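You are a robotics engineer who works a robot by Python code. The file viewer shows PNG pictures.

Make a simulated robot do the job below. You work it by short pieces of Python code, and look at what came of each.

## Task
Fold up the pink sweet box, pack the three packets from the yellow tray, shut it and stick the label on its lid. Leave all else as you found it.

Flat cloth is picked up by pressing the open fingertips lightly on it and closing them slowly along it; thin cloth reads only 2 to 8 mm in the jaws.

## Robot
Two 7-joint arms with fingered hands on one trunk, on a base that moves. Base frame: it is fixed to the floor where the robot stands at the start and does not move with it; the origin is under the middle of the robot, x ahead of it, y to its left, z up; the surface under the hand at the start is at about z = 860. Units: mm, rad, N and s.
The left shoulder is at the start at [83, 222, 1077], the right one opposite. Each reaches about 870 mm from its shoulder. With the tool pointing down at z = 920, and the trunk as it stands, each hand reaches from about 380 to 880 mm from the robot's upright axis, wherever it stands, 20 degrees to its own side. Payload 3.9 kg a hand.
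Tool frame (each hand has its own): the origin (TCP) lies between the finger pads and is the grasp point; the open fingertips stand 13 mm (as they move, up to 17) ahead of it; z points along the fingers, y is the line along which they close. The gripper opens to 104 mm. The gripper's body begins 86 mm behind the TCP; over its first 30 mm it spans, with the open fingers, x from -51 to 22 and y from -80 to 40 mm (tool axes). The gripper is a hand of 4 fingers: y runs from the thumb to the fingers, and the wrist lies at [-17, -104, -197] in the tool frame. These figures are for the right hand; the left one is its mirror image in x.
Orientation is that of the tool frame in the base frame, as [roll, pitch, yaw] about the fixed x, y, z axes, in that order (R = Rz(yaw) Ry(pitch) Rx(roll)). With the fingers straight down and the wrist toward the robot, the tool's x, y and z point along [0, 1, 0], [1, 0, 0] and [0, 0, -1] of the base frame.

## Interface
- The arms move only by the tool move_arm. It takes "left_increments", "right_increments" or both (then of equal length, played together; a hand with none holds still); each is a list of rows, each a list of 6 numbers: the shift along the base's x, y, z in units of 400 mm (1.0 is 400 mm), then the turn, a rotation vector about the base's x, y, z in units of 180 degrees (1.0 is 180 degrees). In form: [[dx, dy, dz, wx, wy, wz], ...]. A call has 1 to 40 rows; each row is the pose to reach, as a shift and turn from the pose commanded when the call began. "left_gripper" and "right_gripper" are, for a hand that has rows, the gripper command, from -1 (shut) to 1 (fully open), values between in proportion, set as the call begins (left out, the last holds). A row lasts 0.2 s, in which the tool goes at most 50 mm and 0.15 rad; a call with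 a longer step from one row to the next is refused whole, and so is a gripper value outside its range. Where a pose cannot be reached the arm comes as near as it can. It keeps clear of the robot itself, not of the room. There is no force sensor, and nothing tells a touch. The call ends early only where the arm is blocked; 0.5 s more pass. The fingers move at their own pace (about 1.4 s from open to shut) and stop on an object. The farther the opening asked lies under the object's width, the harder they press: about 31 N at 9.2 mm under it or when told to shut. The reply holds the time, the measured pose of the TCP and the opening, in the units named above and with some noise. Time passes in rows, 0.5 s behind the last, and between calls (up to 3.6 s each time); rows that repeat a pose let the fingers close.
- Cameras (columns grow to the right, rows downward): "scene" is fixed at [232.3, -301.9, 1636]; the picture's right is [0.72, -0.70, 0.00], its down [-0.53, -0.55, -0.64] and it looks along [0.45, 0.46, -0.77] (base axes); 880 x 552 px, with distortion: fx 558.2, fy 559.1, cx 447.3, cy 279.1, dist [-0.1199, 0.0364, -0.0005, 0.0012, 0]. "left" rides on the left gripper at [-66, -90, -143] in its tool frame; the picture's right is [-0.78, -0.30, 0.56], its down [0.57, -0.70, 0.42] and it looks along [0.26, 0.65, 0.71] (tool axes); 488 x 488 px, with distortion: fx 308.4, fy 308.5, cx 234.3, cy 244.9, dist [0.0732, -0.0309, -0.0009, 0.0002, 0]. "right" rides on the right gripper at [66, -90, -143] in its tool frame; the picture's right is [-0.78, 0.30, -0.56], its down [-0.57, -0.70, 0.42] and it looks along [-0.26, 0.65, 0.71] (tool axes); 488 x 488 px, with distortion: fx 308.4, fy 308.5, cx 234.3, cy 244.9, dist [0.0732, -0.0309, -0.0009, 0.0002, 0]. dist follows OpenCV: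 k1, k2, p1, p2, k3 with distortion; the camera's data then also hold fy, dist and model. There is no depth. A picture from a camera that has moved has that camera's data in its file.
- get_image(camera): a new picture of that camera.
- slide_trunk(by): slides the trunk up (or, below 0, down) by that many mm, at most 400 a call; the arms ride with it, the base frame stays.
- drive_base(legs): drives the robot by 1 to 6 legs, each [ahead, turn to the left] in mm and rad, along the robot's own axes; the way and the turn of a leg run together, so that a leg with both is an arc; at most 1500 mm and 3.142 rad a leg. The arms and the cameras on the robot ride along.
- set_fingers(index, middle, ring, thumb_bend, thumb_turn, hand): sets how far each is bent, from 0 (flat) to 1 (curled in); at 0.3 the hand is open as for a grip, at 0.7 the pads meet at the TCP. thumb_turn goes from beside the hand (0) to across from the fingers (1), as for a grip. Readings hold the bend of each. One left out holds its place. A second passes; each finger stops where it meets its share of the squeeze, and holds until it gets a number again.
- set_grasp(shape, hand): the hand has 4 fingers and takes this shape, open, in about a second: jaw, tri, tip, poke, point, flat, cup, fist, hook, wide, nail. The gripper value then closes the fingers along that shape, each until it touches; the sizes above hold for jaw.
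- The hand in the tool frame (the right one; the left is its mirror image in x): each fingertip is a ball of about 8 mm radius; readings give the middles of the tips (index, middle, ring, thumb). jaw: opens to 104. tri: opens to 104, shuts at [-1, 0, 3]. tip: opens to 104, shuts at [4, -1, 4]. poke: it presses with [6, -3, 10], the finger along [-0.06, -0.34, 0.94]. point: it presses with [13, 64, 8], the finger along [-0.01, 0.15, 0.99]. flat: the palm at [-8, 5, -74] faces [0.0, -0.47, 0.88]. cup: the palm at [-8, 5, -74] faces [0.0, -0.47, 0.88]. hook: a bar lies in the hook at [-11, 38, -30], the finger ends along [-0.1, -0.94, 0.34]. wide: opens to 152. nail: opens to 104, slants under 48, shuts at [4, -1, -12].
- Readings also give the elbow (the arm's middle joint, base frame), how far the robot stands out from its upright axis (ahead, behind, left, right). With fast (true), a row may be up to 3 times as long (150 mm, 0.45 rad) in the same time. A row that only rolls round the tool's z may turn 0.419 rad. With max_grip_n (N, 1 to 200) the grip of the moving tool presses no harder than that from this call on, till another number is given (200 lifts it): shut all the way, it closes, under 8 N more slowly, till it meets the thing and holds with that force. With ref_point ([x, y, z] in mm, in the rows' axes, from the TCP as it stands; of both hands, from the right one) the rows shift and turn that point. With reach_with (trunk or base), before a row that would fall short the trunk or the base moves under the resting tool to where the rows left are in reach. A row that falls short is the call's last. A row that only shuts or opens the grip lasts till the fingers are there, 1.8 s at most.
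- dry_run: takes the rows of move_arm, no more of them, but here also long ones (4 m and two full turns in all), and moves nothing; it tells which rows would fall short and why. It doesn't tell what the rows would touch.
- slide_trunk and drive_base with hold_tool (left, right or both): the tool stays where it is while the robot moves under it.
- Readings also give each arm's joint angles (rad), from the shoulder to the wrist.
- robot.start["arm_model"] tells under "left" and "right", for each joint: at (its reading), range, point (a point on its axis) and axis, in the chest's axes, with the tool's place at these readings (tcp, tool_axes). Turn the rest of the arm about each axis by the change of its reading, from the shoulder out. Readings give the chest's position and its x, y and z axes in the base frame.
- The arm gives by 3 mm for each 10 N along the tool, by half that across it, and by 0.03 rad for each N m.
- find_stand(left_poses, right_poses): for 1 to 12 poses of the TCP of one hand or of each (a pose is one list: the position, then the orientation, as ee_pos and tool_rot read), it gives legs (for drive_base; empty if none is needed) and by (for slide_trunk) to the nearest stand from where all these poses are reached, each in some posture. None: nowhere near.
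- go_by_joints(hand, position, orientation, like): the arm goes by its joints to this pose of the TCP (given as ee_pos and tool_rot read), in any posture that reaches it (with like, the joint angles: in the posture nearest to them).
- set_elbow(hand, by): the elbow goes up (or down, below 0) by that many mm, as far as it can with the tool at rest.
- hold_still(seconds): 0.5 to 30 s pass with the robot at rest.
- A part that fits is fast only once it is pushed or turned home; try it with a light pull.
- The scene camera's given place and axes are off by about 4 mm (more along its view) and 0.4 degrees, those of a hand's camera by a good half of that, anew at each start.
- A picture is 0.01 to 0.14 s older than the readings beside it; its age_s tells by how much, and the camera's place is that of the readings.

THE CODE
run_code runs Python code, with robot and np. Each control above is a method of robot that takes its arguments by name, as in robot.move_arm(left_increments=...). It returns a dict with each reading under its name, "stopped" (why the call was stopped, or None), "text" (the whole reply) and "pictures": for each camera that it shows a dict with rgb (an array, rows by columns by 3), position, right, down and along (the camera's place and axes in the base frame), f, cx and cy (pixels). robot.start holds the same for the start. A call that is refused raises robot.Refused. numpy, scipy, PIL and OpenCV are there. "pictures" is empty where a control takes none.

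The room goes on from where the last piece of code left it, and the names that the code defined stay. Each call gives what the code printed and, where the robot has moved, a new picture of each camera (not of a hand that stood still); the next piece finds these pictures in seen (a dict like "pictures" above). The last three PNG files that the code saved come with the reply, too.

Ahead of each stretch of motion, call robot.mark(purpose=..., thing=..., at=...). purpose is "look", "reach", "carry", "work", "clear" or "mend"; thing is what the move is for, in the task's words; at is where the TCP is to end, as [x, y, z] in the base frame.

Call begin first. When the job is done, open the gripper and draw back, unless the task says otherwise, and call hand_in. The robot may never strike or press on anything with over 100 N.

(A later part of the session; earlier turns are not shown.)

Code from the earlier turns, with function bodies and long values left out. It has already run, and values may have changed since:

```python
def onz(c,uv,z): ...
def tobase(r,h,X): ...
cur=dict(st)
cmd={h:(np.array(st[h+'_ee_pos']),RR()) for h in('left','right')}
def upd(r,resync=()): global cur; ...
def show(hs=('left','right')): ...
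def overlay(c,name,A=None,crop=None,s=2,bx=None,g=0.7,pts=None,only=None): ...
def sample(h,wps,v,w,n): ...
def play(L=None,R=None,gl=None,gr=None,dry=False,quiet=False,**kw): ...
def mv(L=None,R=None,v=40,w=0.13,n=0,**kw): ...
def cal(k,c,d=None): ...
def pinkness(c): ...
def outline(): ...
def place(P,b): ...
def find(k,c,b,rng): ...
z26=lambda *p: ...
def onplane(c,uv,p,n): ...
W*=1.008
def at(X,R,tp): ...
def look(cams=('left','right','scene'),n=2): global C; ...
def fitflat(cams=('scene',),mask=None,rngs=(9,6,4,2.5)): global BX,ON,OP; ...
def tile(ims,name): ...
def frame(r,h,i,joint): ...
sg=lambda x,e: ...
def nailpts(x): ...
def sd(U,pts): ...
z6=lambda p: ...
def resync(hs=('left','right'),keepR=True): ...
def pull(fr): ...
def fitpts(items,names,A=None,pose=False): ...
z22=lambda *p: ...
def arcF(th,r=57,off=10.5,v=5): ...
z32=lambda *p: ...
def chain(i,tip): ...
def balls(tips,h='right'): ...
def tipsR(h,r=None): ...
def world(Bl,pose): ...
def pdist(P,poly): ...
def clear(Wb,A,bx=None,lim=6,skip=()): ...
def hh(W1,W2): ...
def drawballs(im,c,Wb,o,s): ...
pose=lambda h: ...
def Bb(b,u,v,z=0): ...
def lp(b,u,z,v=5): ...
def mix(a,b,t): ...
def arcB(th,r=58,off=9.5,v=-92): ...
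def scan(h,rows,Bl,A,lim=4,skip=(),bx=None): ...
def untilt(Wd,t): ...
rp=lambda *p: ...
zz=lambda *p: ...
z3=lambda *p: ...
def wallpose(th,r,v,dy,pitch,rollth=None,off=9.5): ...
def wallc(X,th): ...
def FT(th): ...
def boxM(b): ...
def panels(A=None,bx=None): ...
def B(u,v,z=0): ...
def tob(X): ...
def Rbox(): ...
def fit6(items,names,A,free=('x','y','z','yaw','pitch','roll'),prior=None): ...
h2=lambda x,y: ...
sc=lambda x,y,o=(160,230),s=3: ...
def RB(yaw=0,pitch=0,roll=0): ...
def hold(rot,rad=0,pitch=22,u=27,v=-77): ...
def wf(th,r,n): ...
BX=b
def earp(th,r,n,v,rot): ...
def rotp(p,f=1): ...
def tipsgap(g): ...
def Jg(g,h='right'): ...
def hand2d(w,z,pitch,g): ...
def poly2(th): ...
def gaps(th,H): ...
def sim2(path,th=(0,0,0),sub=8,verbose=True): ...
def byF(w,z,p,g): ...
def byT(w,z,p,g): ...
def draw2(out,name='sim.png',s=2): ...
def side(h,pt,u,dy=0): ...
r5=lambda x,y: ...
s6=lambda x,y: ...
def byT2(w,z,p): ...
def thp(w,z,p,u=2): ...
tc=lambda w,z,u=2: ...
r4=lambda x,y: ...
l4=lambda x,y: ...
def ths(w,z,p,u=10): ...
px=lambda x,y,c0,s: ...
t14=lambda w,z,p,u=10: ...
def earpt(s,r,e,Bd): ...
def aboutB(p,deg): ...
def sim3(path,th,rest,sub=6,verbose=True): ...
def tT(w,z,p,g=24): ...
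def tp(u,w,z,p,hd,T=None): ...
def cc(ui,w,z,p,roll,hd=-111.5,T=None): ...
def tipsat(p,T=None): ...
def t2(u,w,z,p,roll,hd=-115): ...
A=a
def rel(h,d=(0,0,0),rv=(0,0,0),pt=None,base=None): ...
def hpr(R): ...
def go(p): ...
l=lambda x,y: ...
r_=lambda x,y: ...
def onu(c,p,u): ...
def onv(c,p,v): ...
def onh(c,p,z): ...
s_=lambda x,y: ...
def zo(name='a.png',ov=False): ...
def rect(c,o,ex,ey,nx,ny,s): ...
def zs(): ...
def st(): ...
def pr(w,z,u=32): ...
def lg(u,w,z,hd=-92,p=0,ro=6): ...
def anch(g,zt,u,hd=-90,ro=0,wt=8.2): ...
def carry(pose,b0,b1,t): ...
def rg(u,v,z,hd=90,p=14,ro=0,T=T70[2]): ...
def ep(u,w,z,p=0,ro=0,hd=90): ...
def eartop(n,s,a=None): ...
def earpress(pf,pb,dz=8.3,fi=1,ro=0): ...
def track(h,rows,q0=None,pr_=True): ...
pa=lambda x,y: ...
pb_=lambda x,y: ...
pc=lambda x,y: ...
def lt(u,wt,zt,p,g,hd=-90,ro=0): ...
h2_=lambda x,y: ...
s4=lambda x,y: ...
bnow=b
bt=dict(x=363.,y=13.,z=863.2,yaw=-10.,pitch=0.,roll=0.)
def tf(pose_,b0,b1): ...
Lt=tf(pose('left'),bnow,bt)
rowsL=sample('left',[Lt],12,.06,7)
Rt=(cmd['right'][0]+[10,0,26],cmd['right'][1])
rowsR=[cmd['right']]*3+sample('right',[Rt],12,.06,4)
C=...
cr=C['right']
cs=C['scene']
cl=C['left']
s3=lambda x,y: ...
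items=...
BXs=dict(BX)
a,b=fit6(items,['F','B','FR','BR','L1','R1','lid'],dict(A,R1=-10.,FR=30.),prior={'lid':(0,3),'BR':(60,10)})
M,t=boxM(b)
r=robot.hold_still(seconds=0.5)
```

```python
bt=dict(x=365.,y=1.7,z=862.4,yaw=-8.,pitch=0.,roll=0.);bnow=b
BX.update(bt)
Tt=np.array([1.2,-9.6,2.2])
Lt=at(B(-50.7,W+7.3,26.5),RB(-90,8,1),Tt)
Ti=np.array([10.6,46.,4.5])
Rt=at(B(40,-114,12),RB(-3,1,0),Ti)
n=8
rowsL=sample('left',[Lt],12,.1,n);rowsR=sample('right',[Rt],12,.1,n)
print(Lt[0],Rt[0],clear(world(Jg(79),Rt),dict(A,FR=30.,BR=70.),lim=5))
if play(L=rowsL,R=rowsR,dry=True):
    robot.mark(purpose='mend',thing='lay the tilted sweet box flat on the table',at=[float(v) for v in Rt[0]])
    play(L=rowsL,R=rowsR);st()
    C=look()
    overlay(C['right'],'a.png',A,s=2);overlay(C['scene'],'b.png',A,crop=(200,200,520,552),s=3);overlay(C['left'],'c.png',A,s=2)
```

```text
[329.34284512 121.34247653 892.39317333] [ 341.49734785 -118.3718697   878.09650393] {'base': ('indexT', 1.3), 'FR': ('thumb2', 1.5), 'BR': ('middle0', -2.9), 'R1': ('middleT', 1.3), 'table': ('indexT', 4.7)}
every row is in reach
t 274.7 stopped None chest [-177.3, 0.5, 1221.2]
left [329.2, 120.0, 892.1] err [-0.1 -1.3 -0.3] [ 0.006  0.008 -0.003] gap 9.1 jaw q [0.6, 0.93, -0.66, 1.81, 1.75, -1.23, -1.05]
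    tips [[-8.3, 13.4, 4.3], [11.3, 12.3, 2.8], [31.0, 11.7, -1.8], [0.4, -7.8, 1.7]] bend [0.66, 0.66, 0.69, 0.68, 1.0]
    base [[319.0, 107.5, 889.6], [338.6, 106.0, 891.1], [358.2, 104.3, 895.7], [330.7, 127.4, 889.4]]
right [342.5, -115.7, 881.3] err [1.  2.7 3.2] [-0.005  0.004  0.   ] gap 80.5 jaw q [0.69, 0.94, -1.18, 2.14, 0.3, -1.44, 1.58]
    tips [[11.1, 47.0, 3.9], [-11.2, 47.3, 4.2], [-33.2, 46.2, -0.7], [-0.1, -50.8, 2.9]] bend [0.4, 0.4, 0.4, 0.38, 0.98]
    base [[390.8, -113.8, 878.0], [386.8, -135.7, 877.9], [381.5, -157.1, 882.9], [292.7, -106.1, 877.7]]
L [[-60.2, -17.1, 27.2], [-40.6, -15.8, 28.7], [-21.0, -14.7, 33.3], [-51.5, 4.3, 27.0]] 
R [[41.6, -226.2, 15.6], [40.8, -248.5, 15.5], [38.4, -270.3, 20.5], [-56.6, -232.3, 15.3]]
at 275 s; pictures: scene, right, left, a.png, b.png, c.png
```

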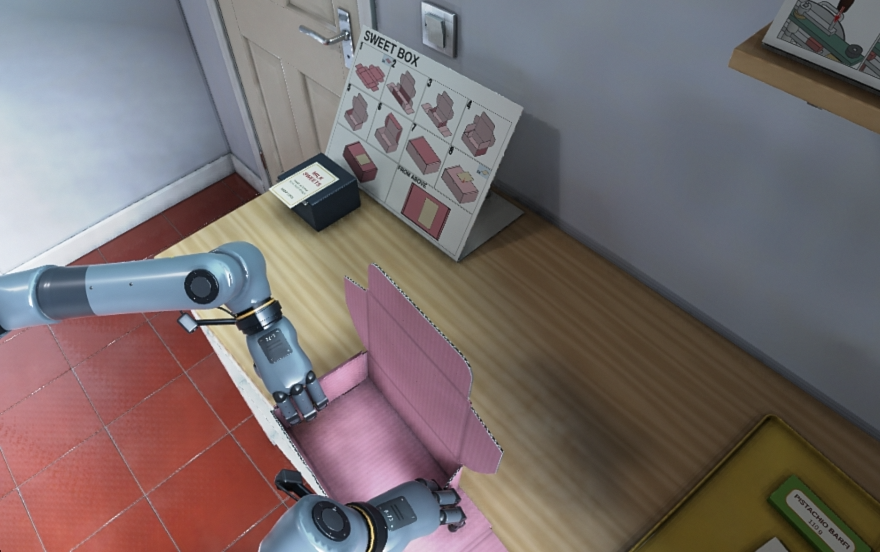

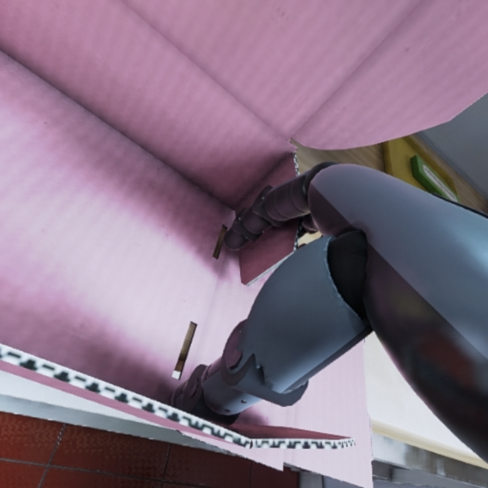

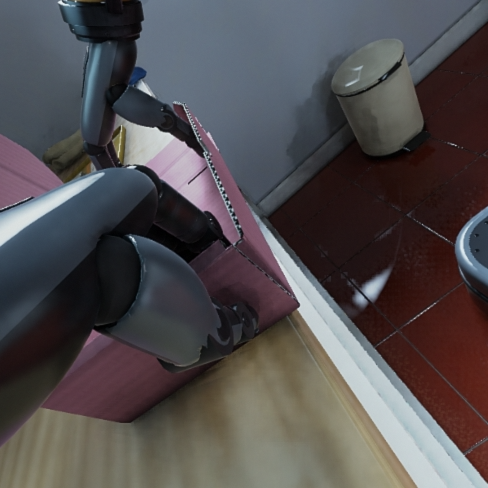

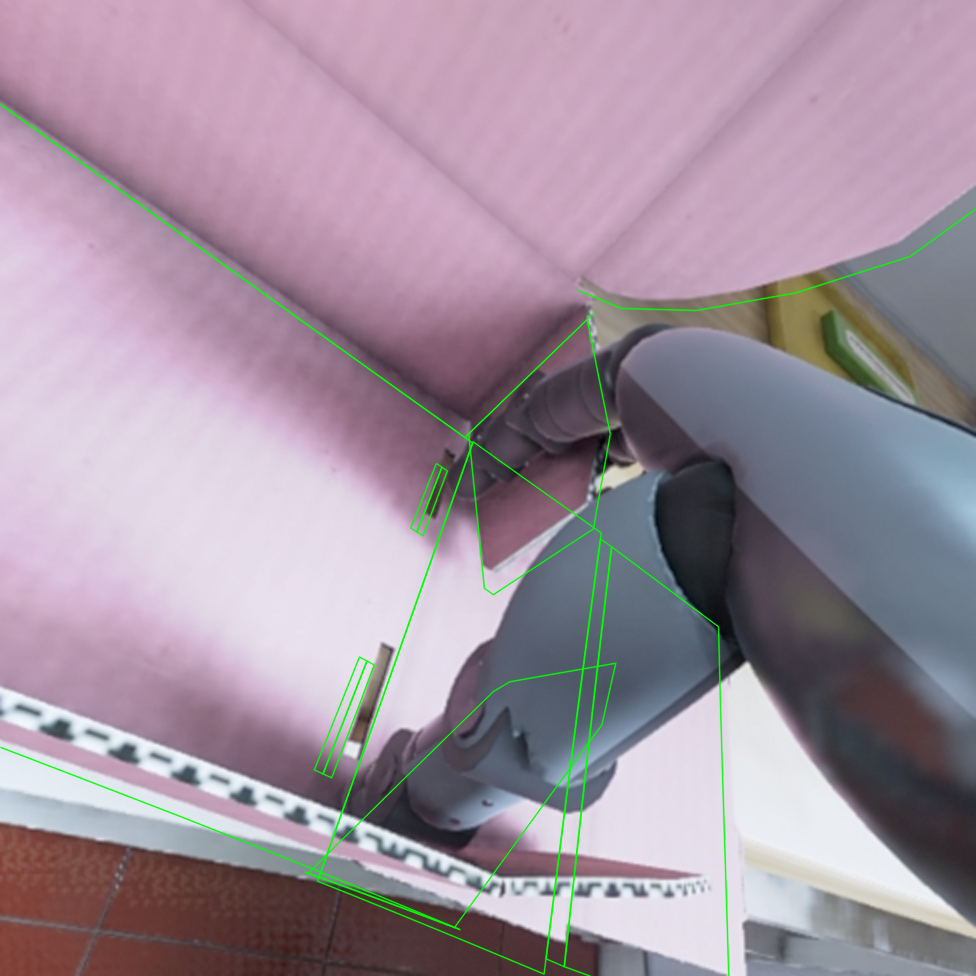

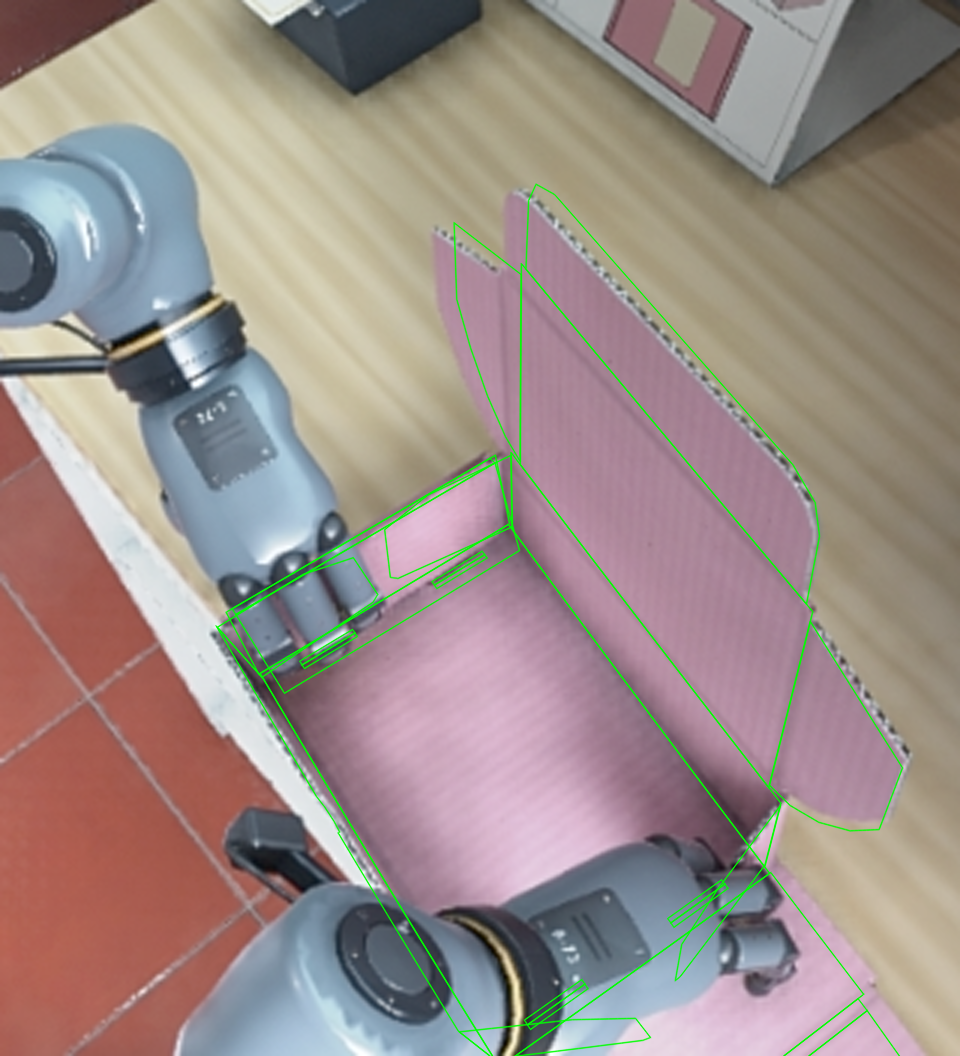

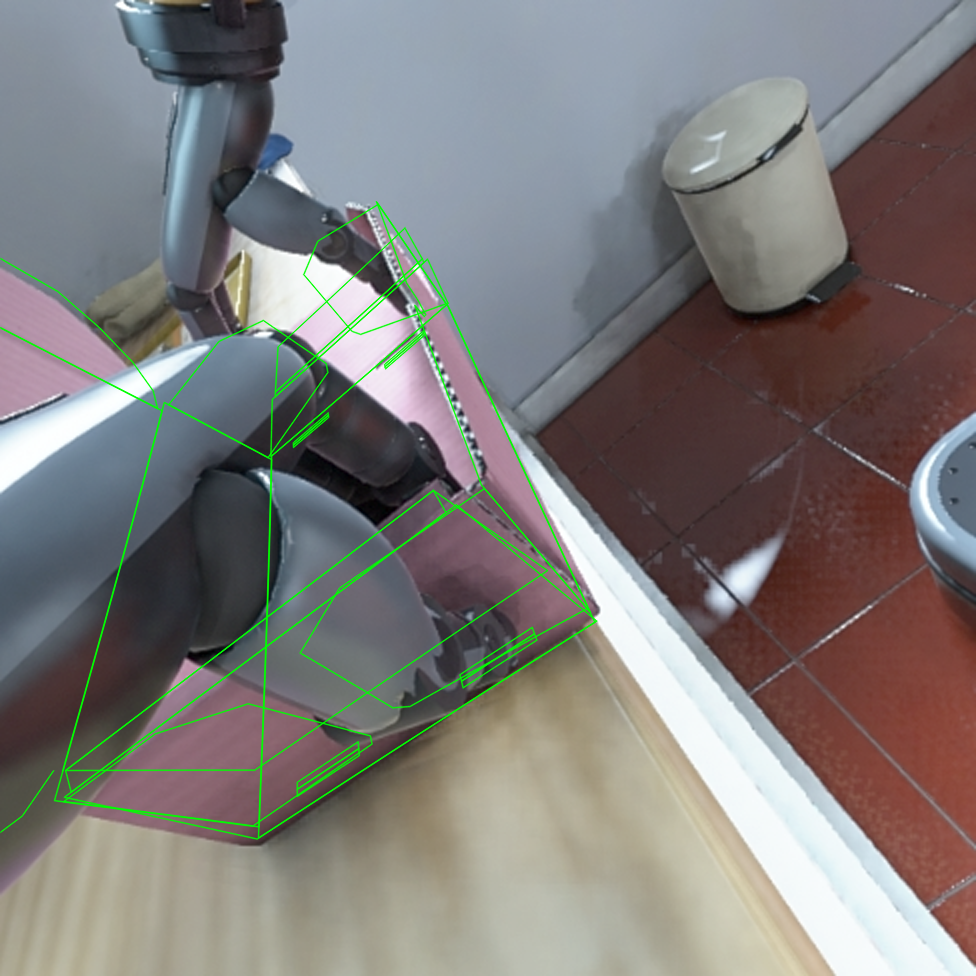

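```python
cr=C['right'];cs=C['scene'];cl=C['left']
items=[(cl,'L1',0,h2_(598,611)),(cl,'L1',3,h2_(255,845)),(cl,'F',2,h2_(483,478)),(cl,'F',8,h2_(368,208)),
(cs,'F',2,s3(212,632)),(cs,'L1',2,s3(489,454)),(cs,'DL',5,s3(434,229)),(cs,'BR',5,s3(781,806)),(cs,'DR',5,s3(910,756)),
(cr,'BR',5,h2_(591,312)),(cr,'BR',0,h2_(470,426)),(cr,'BR',3,h2_(592,500)),(cr,'BR',2,h2_(495,572)),(cr,'R1',1,h2_(566,942)),(cr,'FR',3,h2_(708,884)),(cr,'F',8,h2_(495,888)),
(cr,'slotR-1',0,h2_(383,644)),(cr,'slotR-1',3,h2_(346,753))][:-2]
a,b=fit6(items,['F','B','FR','BR','L1','R1','lid'],dict(A,R1=0.,FR=20.),prior={'lid':(0,1),'R1':(0,2)})
overlay(cr,'a.png',a,s=2,bx=b);overlay(cs,'b.png',a,crop=(200,300,460,552),s=4,bx=b,only=['base','F','B','L1'])
M,t=boxM(b);print(((tobase(cur,'left',cur['left_fingertips'])-t)@M-[0,W,0]).round(1).tolist(),((tobase(cur,'right',cur['right_fingertips'])-t)@M).round(1).tolist())
print(panels(a,b)['base'].round(1))
print(clear(world(balls(tipsR('right')),pose('right')),a,b,lim=8))
```

```text
{'F': 84.2, 'B': 82.5, 'FR': 14.4, 'BR': 75.9, 'L1': 89.4, 'R1': 0.9, 'lid': 1.7} {'x': 367.1, 'y': -0.8, 'z': 862.3, 'yaw': -6.3, 'pitch': -0.4, 'roll': -0.5} res [1.2 4.5 0.9 1.4 2.6 0.3 2.1 4.8 1.6 4.2 3.1 2.  1.3 0.1 0.5 1.6]
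[[-59.5, -13.3, 28.6], [-39.8, -12.7, 30.0], [-20.1, -12.2, 34.5], [-50.1, 7.7, 28.6]] [[36.0, -109.9, 14.4], [34.4, -132.1, 14.1], [31.5, -154.0, 18.9], [-62.4, -113.0, 14.7]]
[[ 281.3 -107.5  862.9]
 [ 306.5  122.   860.7]
 [ 453.   105.9  861.7]
 [ 427.8 -123.6  863.9]]
{'base': ('indexT', 5.1), 'F': ('thumb2', 1.9), 'FR': ('thumb2', 1.4), 'BR': ('middle0', -1.8), 'R1': ('middleT', 4.5)}
at 275 s; pictures: a.png, b.png
```

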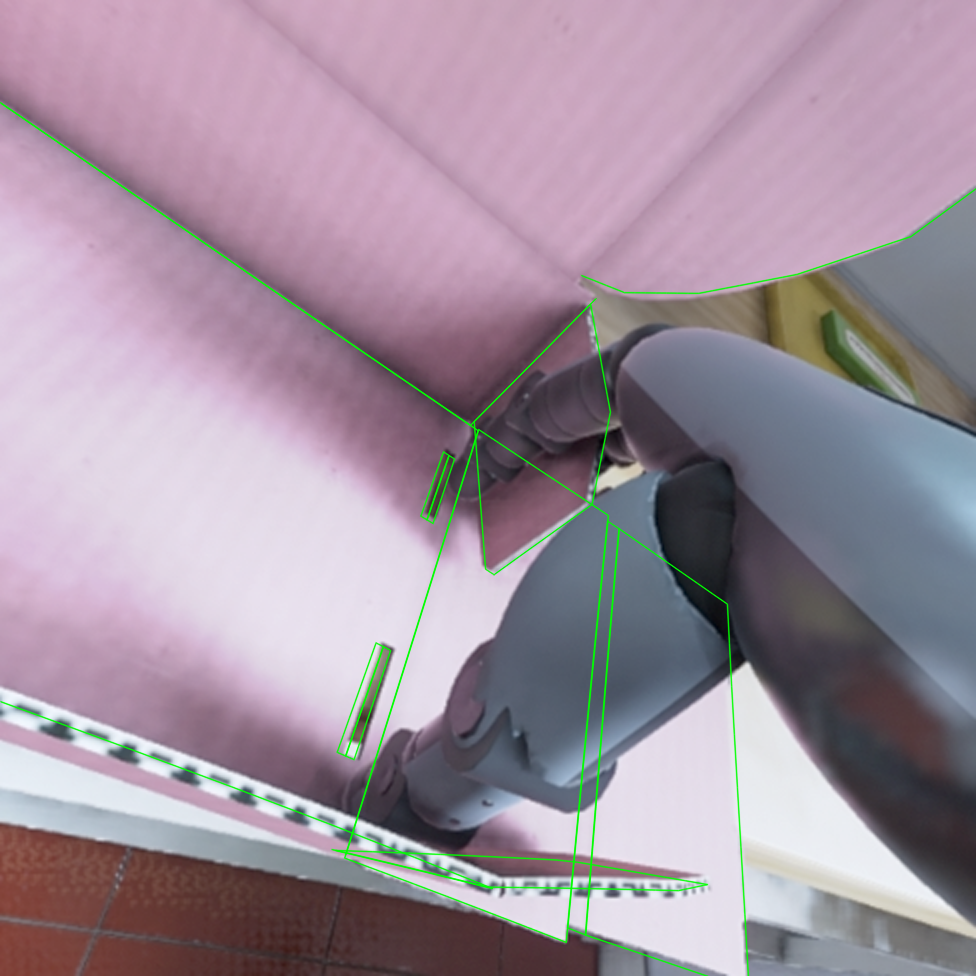

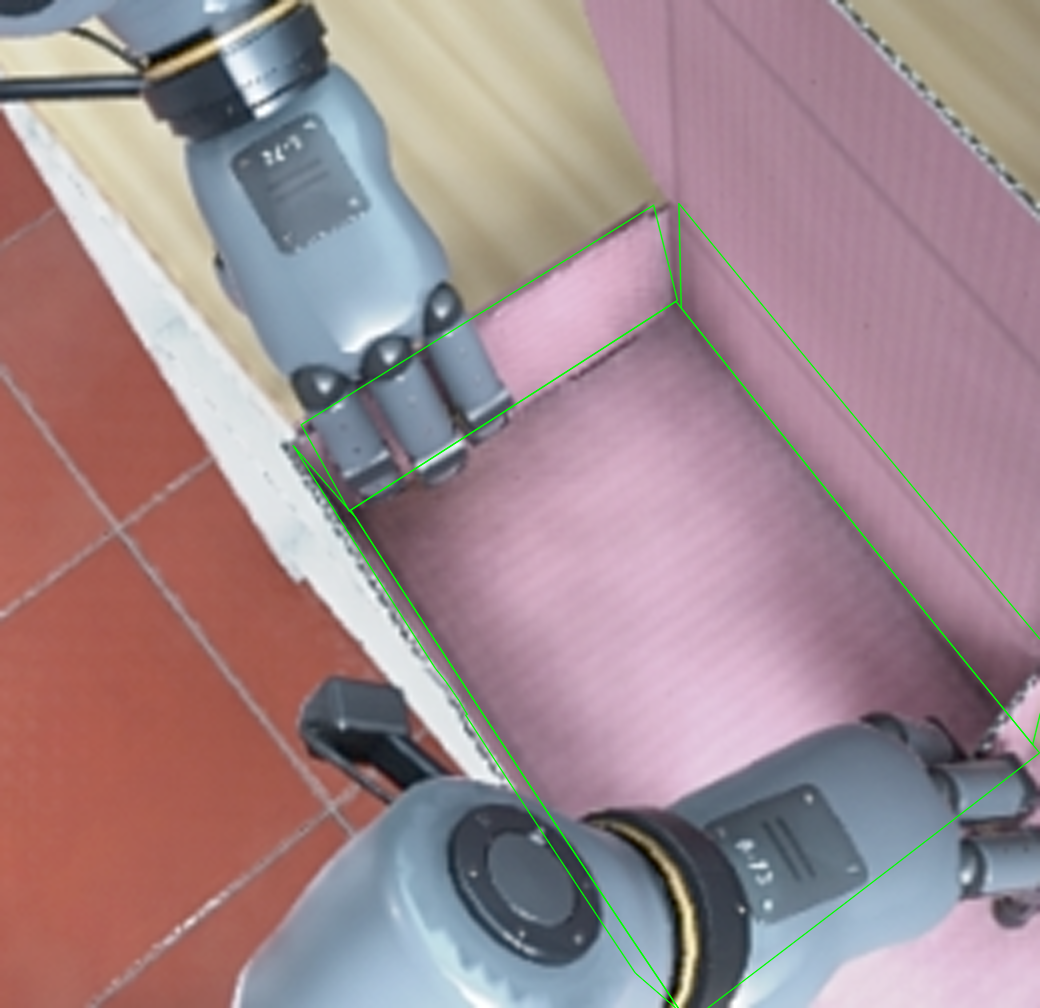

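```python
BX.update(x=367.1,y=-0.3,yaw=-6.3,z=862.4,pitch=0.,roll=0.);A.update(F=84.,B=83.,FR=15.,BR=76.,L1=90.,L2=45.,L3=135.,lid=0.)
Tg=np.array([-.3,47,4.])
p1=at(B(37,-113,15),RB(0,1,0),Tg);p2=at(B(37,-112.5,34),RB(0,1,0),Tg)
robot.mark(purpose='mend',thing='draw the right fingers off the back ear',at=[float(v) for v in p2[0]])
play(R=sample('right',[p1],6,.05,2)+[mix(p1,p2,t) for t in(.3,.65,1)]);show(['left']);st()
C=look(('right','scene'));overlay(C['right'],'a.png',dict(A,BR=90),s=2)
```

```text
Traceback (most recent call last):
  File "code253", line 5, in <module>
    play(R=sample('right',[p1],6,.05,2)+[mix(p1,p2,t) for t in(.3,.65,1)]);show(['left']);st()
                                         ~~~^^^^^^^^^
  File "code46", line 8, in mix
    def mix(a,b,t): return {k:a[k]+(b[k]-a[k])*t for k in a}
                              ~^^^
TypeError: only integer scalar arrays can be converted to a scalar index
at 275 s; pictures: none, as the robot has not moved
```

```python
play(R=sample('right',[p1],6,.05,2)+[(p1[0]+(p2[0]-p1[0])*t,p1[1]) for t in(.3,.65,1)]);show(['left']);st()
C=look(('right','scene'));overlay(C['right'],'a.png',dict(A,BR=90),s=2)
```

```text
t 276.2 stopped None chest [-176.5, -0.3, 1220.7]
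right [344.9, -109.7, 901.8] err [0.1 1.  2.2] [ 0.002 -0.001 -0.003] gap 80.8 jaw q [0.72, 0.98, -1.17, 2.18, 0.35, -1.4, 1.52]
    tips [[11.1, 47.0, 3.9], [-11.2, 47.3, 4.2], [-33.2, 46.2, -0.7], [0.9, -48.9, 2.9]] bend [0.4, 0.4, 0.4, 0.38, 0.99]
    base [[392.9, -104.0, 898.8], [390.7, -126.2, 898.5], [387.0, -147.9, 903.3], [296.5, -103.3, 898.0]]
t 276.2 stopped None chest [-176.5, -0.3, 1220.7]
left [329.2, 119.8, 891.6] err [-0.1 -1.5 -0.8] [ 0.006  0.011 -0.   ] gap 13.2 jaw q [0.6, 0.93, -0.66, 1.81, 1.75, -1.23, -1.04]
    tips [[-7.2, 14.9, 3.1], [11.3, 12.3, 2.8], [30.7, 12.7, -2.2], [-0.6, -8.0, -0.2]] bend [0.66, 0.67, 0.68, 0.67, 1.0]
    base [[320.0, 105.8, 890.5], [338.6, 105.8, 890.6], [357.9, 103.4, 895.7], [329.7, 127.8, 890.7]]
L [[-58.5, -15.1, 28.1], [-39.9, -13.1, 28.2], [-20.6, -13.4, 33.3], [-51.2, 7.8, 28.3]] 
R [[37.0, -215.6, 36.4], [37.3, -237.9, 36.1], [36.0, -259.9, 40.9], [-58.9, -225.5, 35.6]]
at 276 s; pictures: scene, right, left, a.png
```

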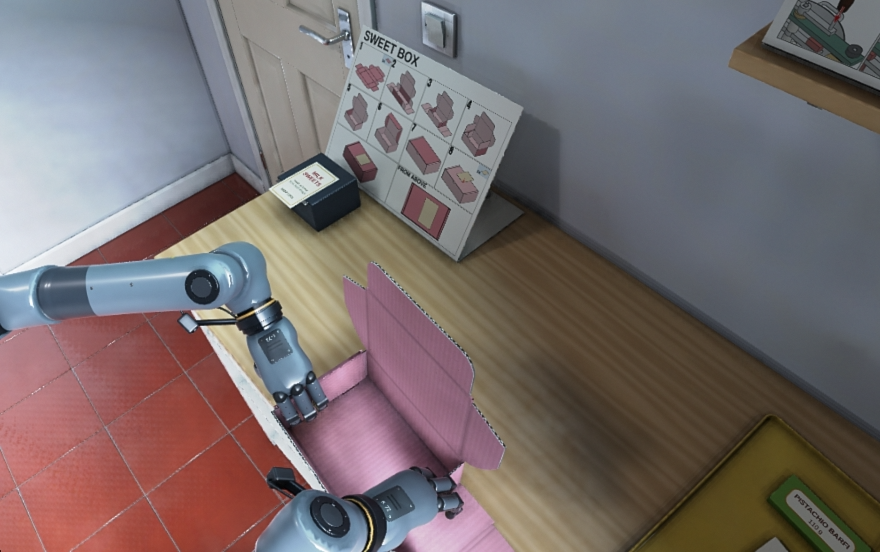

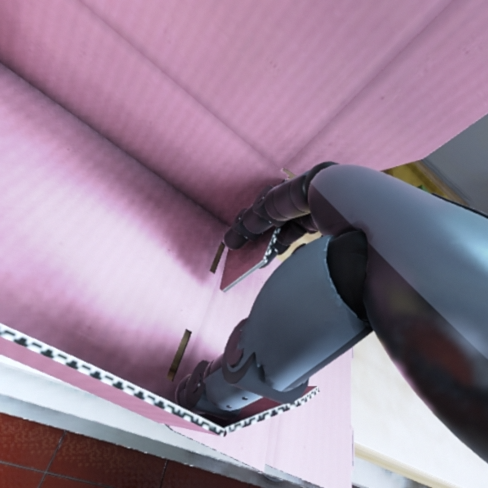

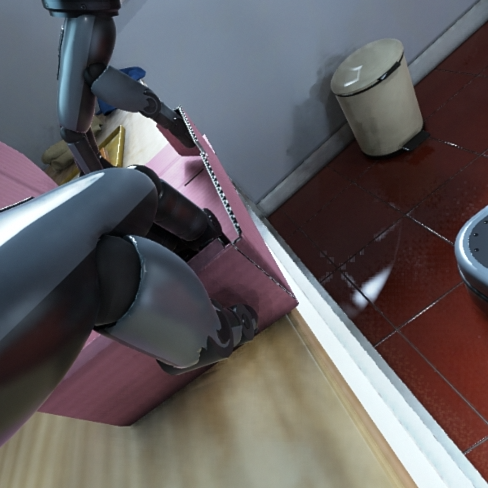

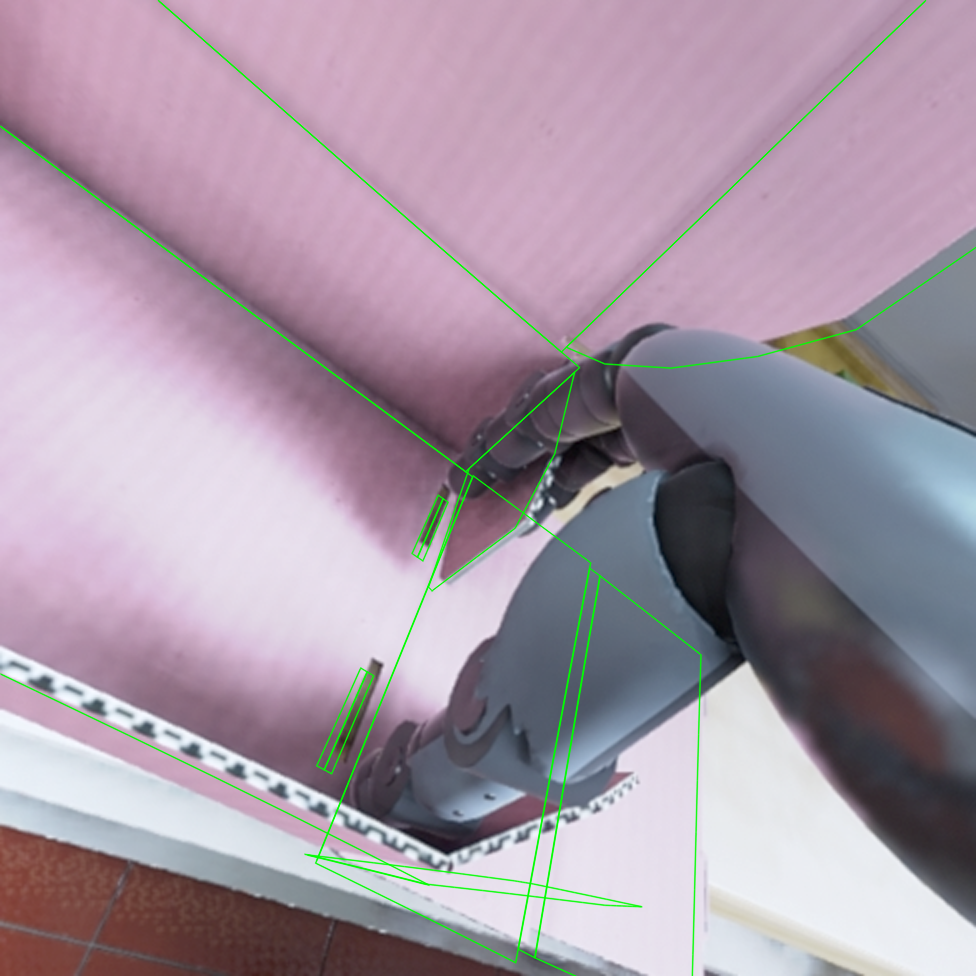

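```python
p3=at(B(42,-113,66),RB(0,1,0),Tg);p4=at(B(46,-118,92),RB(-2,1,0),Tg)
robot.mark(purpose='mend',thing='draw the right fingers off the back ear',at=[float(v) for v in p4[0]])
mv(R=[p3,p4],v=14);show(['left']);st()
C=look();A.update(FR=67.,BR=75.);overlay(C['right'],'a.png',A,s=2);overlay(C['scene'],'b.png',A,crop=(200,200,520,552),s=3)
```

```text
t 277.7 stopped None chest [-176.6, -0.3, 1220.8]
right [353.4, -113.6, 959.9] err [0.1 1.9 2.3] [-0.005  0.002 -0.006] gap 80.9 jaw q [0.79, 1.0, -1.06, 2.24, 0.5, -1.52, 1.49]
    tips [[11.1, 47.0, 3.9], [-11.2, 47.3, 4.2], [-33.2, 46.2, -0.7], [0.9, -48.9, 2.9]] bend [0.4, 0.4, 0.4, 0.38, 0.99]
    base [[401.6, -109.7, 956.7], [398.5, -131.8, 956.5], [394.1, -153.4, 961.5], [305.2, -105.4, 956.2]]
t 277.7 stopped None chest [-176.6, -0.3, 1220.8]
left [329.3, 119.7, 891.8] err [-0.  -1.6 -0.6] [0.007 0.011 0.002] gap 11.3 jaw q [0.6, 0.93, -0.66, 1.81, 1.75, -1.23, -1.04]
    tips [[-8.1, 14.5, 4.3], [11.3, 12.3, 2.8], [31.1, 13.7, -0.6], [0.1, -9.7, 1.7]] bend [0.66, 0.67, 0.67, 0.67, 1.0]
    base [[319.2, 106.0, 889.4], [338.8, 105.7, 890.7], [358.2, 102.1, 894.4], [330.7, 129.0, 888.8]]
L [[-59.2, -15.0, 27.0], [-39.8, -13.1, 28.3], [-20.0, -14.6, 32.0], [-50.4, 9.1, 26.4]] 
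R [[46.3, -220.4, 94.3], [45.7, -242.7, 94.1], [43.6, -264.6, 99.1], [-50.0, -226.6, 93.8]]
at 278 s; pictures: scene, right, a.png, b.png
```

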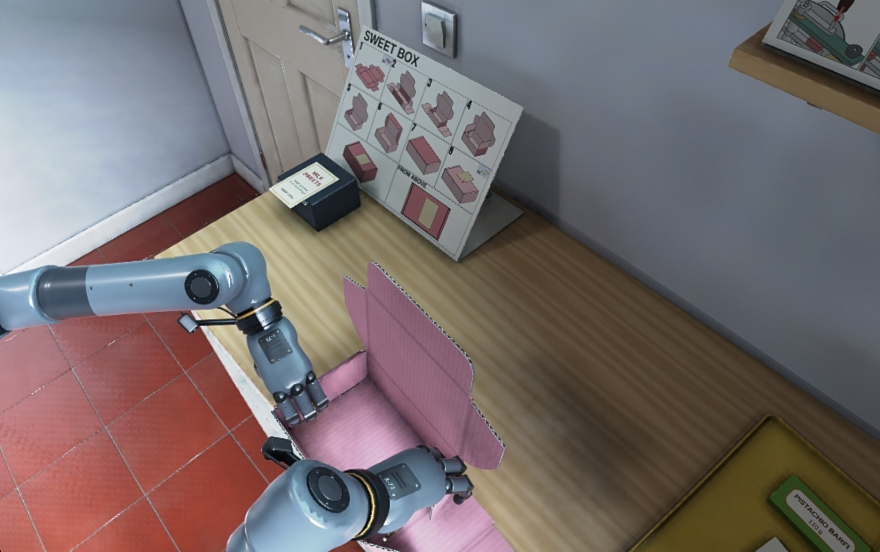

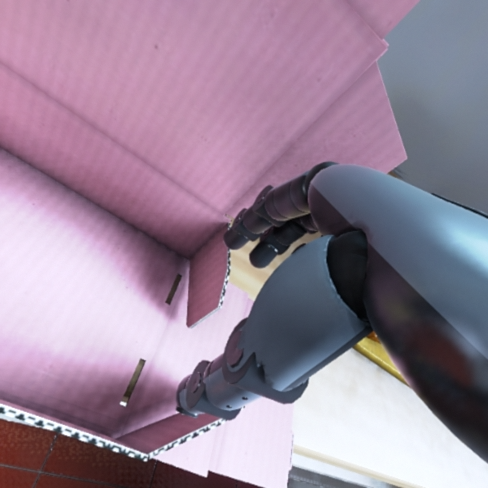

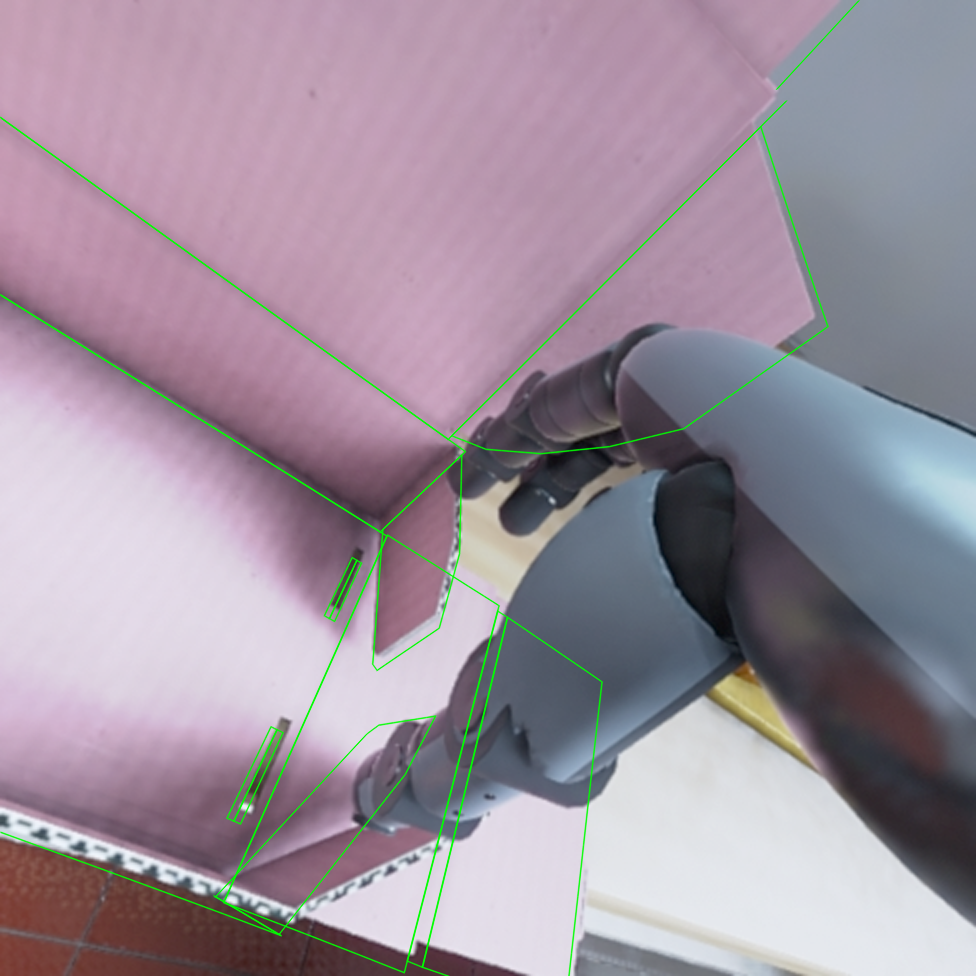

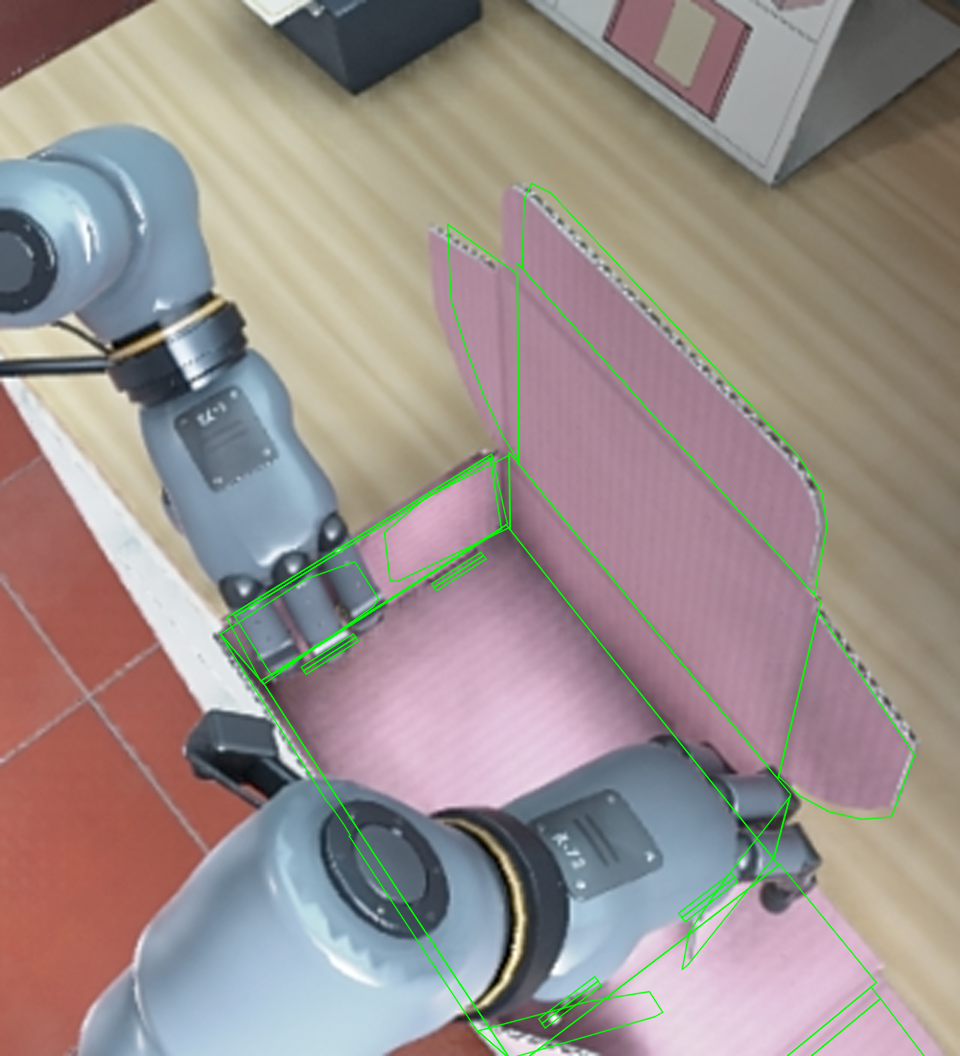

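```python
C=look(('right','scene','left'),3);cr=C['right']
overlay(cr,'a.png',None,crop=(140,190,300,350),s=6,pts=tobase(cur,'right',cur['right_fingertips']),g=1)
overlay(cr,'b.png',None,crop=(90,340,260,488),s=6,pts=tobase(cur,'right',cur['right_fingertips']),g=1)
overlay(C['left'],'c.png',dict(A,FR=45.),crop=(100,60,320,340),s=4,only=['F','FR','L1'])
```

```text
at 278 s; pictures: a.png, b.png, c.png
```

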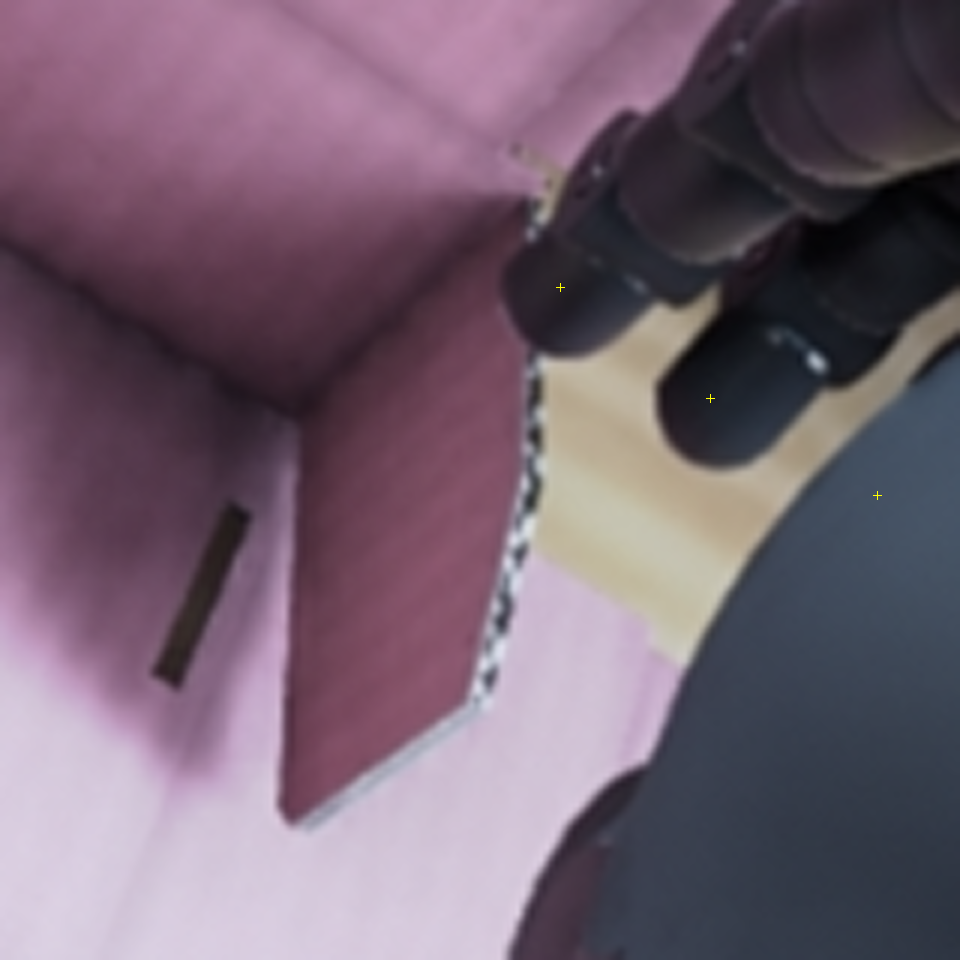

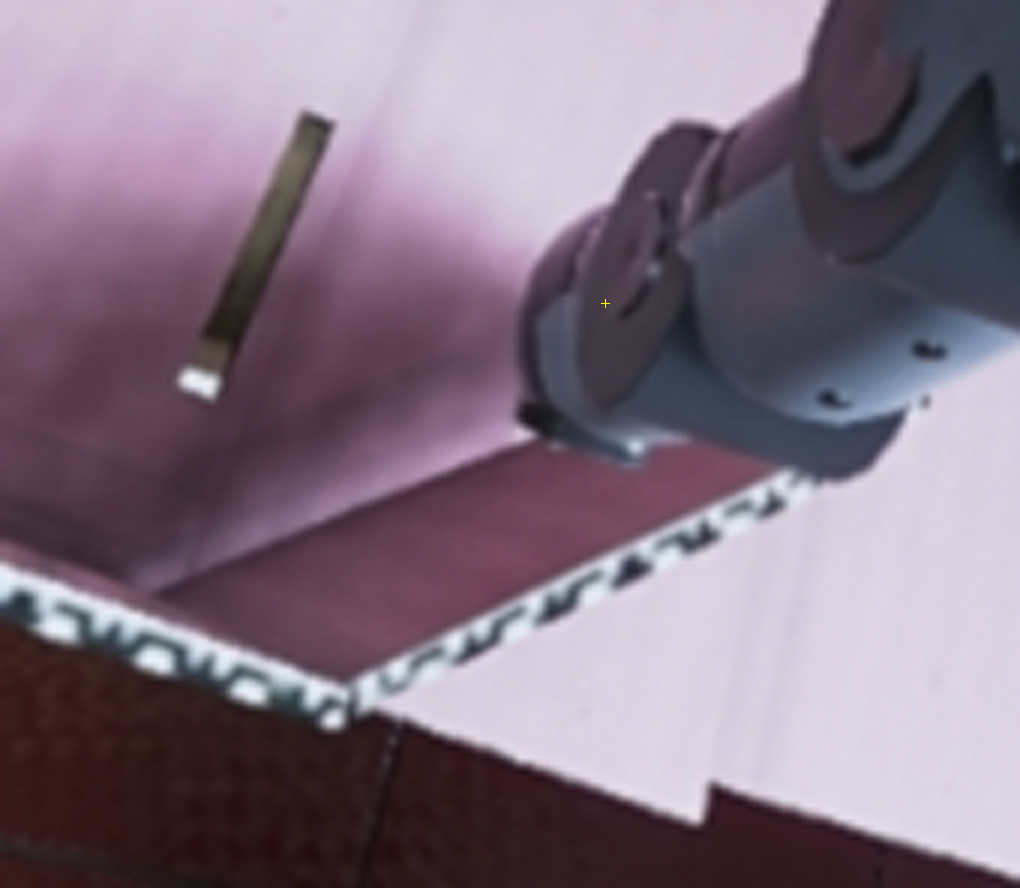

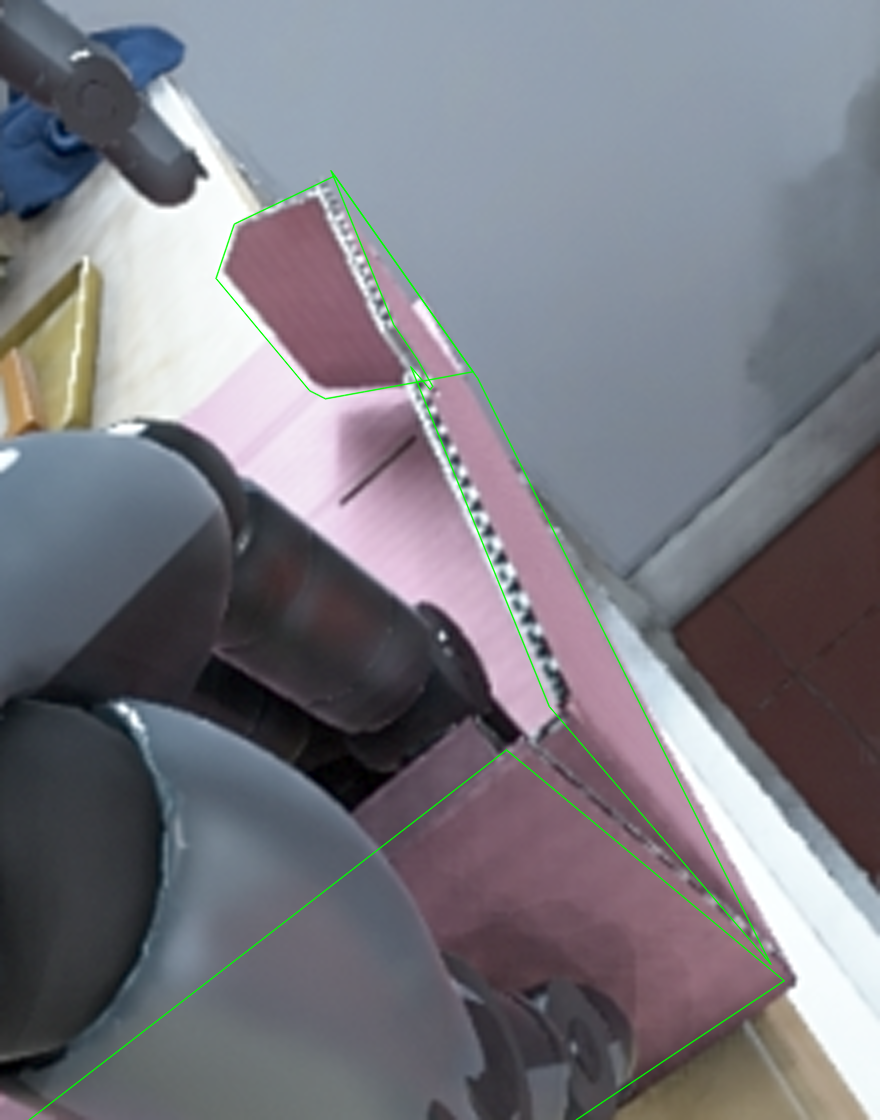

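```python
pa=lambda x,y:px(x,y,(140,190),6);pb_=lambda x,y:px(x,y,(90,340),6);pl=lambda x,y:px(x,y,(100,60),4);cl=C['left']
items=[(cr,'BR',5,pa(537,200)),(cr,'BR',4,pa(530,485)),(cr,'BR',3,pa(480,702)),(cr,'BR',2,pa(302,826)),(cr,'FR',3,pb_(922,400)),(cr,'FR',5,pb_(355,700)),(cr,'FR',0,pb_(150,594)),(cr,'BR',0,pa(298,420)),
(cr,'R1',1,pb_(703,824)),(cr,'R1',2,pa(650,625)),(cl,'L1',0,pl(795,982)),(cl,'F',2,pl(565,706)),(cl,'F',8,pl(326,184))]
a,b=fit6(items,['F','B','FR','BR'],dict(A,FR=45.),free=('x','y','yaw'),prior={'F':(83.5,1),'B':(82.7,1)})
P=panels(a,b)
for n in('FR','BR'): print(n,[(P[n][5]+(P[n][4]-P[n][5])*s/46).round(1) for s in(30,36,40)])
print([onz(cr,pb_(*p),929.3).round(1) for p in((450,655),(600,580),(790,485))],[onz(cr,pa(*p),930).round(1) for p in((535,380),(533,460))])
print(tobase(cur,'right',cur['right_fingertips']).round(1),onz(cr,pa(565,295),956.7),onz(cr,pa(718,405),956.5))
```

```text
{'F': 83.6, 'B': 83.4, 'FR': 34.9, 'BR': 74.6} {'x': 369.0, 'y': 0.7, 'z': 862.4, 'yaw': -4.8, 'pitch': 0.0, 'roll': 0.0} res [1.9 0.9 0.3 1.2 0.9 3.7 2.2 1.1 3.  1.6 3.1 3.7 2.1]
FR [array([ 294.1, -129.7,  928. ]), array([ 297.2, -134.9,  928. ]), array([ 299.2, -138.4,  928. ])]
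BR [array([ 411.3, -122.8,  929.4]), array([ 405.4, -123.9,  929.6]), array([ 401.4, -124.7,  929.8])]
[array([[ 283.3, -112. ,  929.3]]), array([[ 290.9, -123.9,  929.3]]), array([[ 301.9, -141.3,  929.3]])] [array([[ 409.8, -122.7,  930. ]]), array([[ 398.5, -124.9,  930. ]])]
[[ 401.6 -109.7  956.7]
 [ 398.5 -131.8  956.5]
 [ 394.1 -153.4  961.5]
 [ 305.2 -105.4  956.2]] [[ 400.95438669 -110.5934331   956.7       ]] [[ 398.25958406 -133.09201314  956.5       ]]
at 278 s; pictures: none, as the robot has not moved
```

```python
BX.update(x=368.6,y=0.5,yaw=-5.0);A.update(F=83.6,B=83.3,FR=35.,BR=74.6,L2=32.,L3=146.)
Tth=np.array([0.3,-48.5,3.])
def tq(u,v,z,hd=-6): return at(B(u,v,z),RB(hd,1,0),Tth)
wp=[tq(-52,-165,88),tq(-53,-180,72),tq(-53,-178,54),tq(-50,-130,52),tq(-48,-90,52),tq(-48,-89,62),tq(-48,-97,82),tq(-47,-120,86)]
rows=sample('right',wp,24,.1,14)
for p in rows[:6]: print(tob(p[0]+p[1]@Tth),clear(world(Jg(80),p),A,lim=4))
for p in rows[6:]: print(tob(p[0]+p[1]@Tth),clear(world(Jg(80),p),A,lim=5,skip=('FR','BR')))
if play(R=rows,dry=True):
    robot.mark(purpose='mend',thing='fold both right ears of the sweet box in again',at=[float(v) for v in rows[-1][0]])
    play(R=rows);show(['left']);st()
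    C=look(('right','scene','left'),3);cr=C['right'];A.update(FR=71.)
    overlay(cr,'a.png',A,crop=(100,180,320,488),s=4,pts=tobase(cur,'right',cur['right_fingertips']),g=1,only=['FR','BR'])
```

```text
[[ -53.  -130.    90.3]] {}
[[ -52.5 -146.2   89.2]] {}
[[ -52.1 -162.3   88.2]] {}
[[ -52.6 -174.6   77.7]] {}
[[ -53. -179.   63.]] {}
[[ -52.5 -170.2   53.7]] {'FR': ('thumbT', 2.4)}
[[ -51.5 -153.3   53. ]] {}
[[ -50.4 -136.4   52.3]] {}
[[ -49.5 -119.6   52. ]] {}
[[ -48.6 -102.7   52. ]] {}
[[-48.  -89.6  56.2]] {}
[[-48.  -93.1  72.3]] {}
[[ -47.7 -103.4   83.1]] {}
[[ -47. -120.   86.]] {}
every row is in reach
t 281.0 stopped None chest [-176.5, -0.1, 1223.0]
right [357.7, -124.5, 952.8] err [-1.1 -0.   0.6] [ 0.002 -0.001 -0.002] gap 77.4 jaw q [0.76, 1.0, -1.05, 2.22, 0.47, -1.52, 1.5]
    tips [[11.1, 47.0, 3.9], [-11.2, 47.3, 4.2], [-33.2, 46.2, -0.7], [0.9, -48.9, 2.9]] bend [0.4, 0.4, 0.4, 0.41, 0.98]
    base [[406.0, -122.7, 949.7], [402.0, -144.6, 949.4], [396.6, -166.0, 954.2], [309.9, -114.2, 949.0]]
t 281.0 stopped None chest [-176.5, -0.1, 1223.0]
left [330.1, 119.1, 893.2] err [ 0.8 -2.2  0.8] [0.007 0.011 0.001] gap 10.9 jaw q [0.6, 0.93, -0.67, 1.81, 1.75, -1.23, -1.04]
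    tips [[-8.1, 14.5, 4.3], [11.0, 14.7, 2.6], [30.7, 12.7, -1.1], [0.1, -9.7, 1.7]] bend [0.65, 0.67, 0.68, 0.67, 1.0]
    base [[320.0, 105.4, 890.8], [338.9, 102.8, 892.7], [358.8, 102.5, 896.2], [331.5, 128.4, 890.2]]
L [[-57.5, -15.1, 28.4], [-38.5, -16.1, 30.3], [-18.7, -14.6, 33.8], [-48.1, 8.8, 27.8]] 
R [[48.0, -234.8, 87.3], [45.9, -257.0, 87.0], [42.4, -278.8, 91.8], [-48.4, -234.8, 86.6]]
at 281 s; pictures: scene, right, a.png
```

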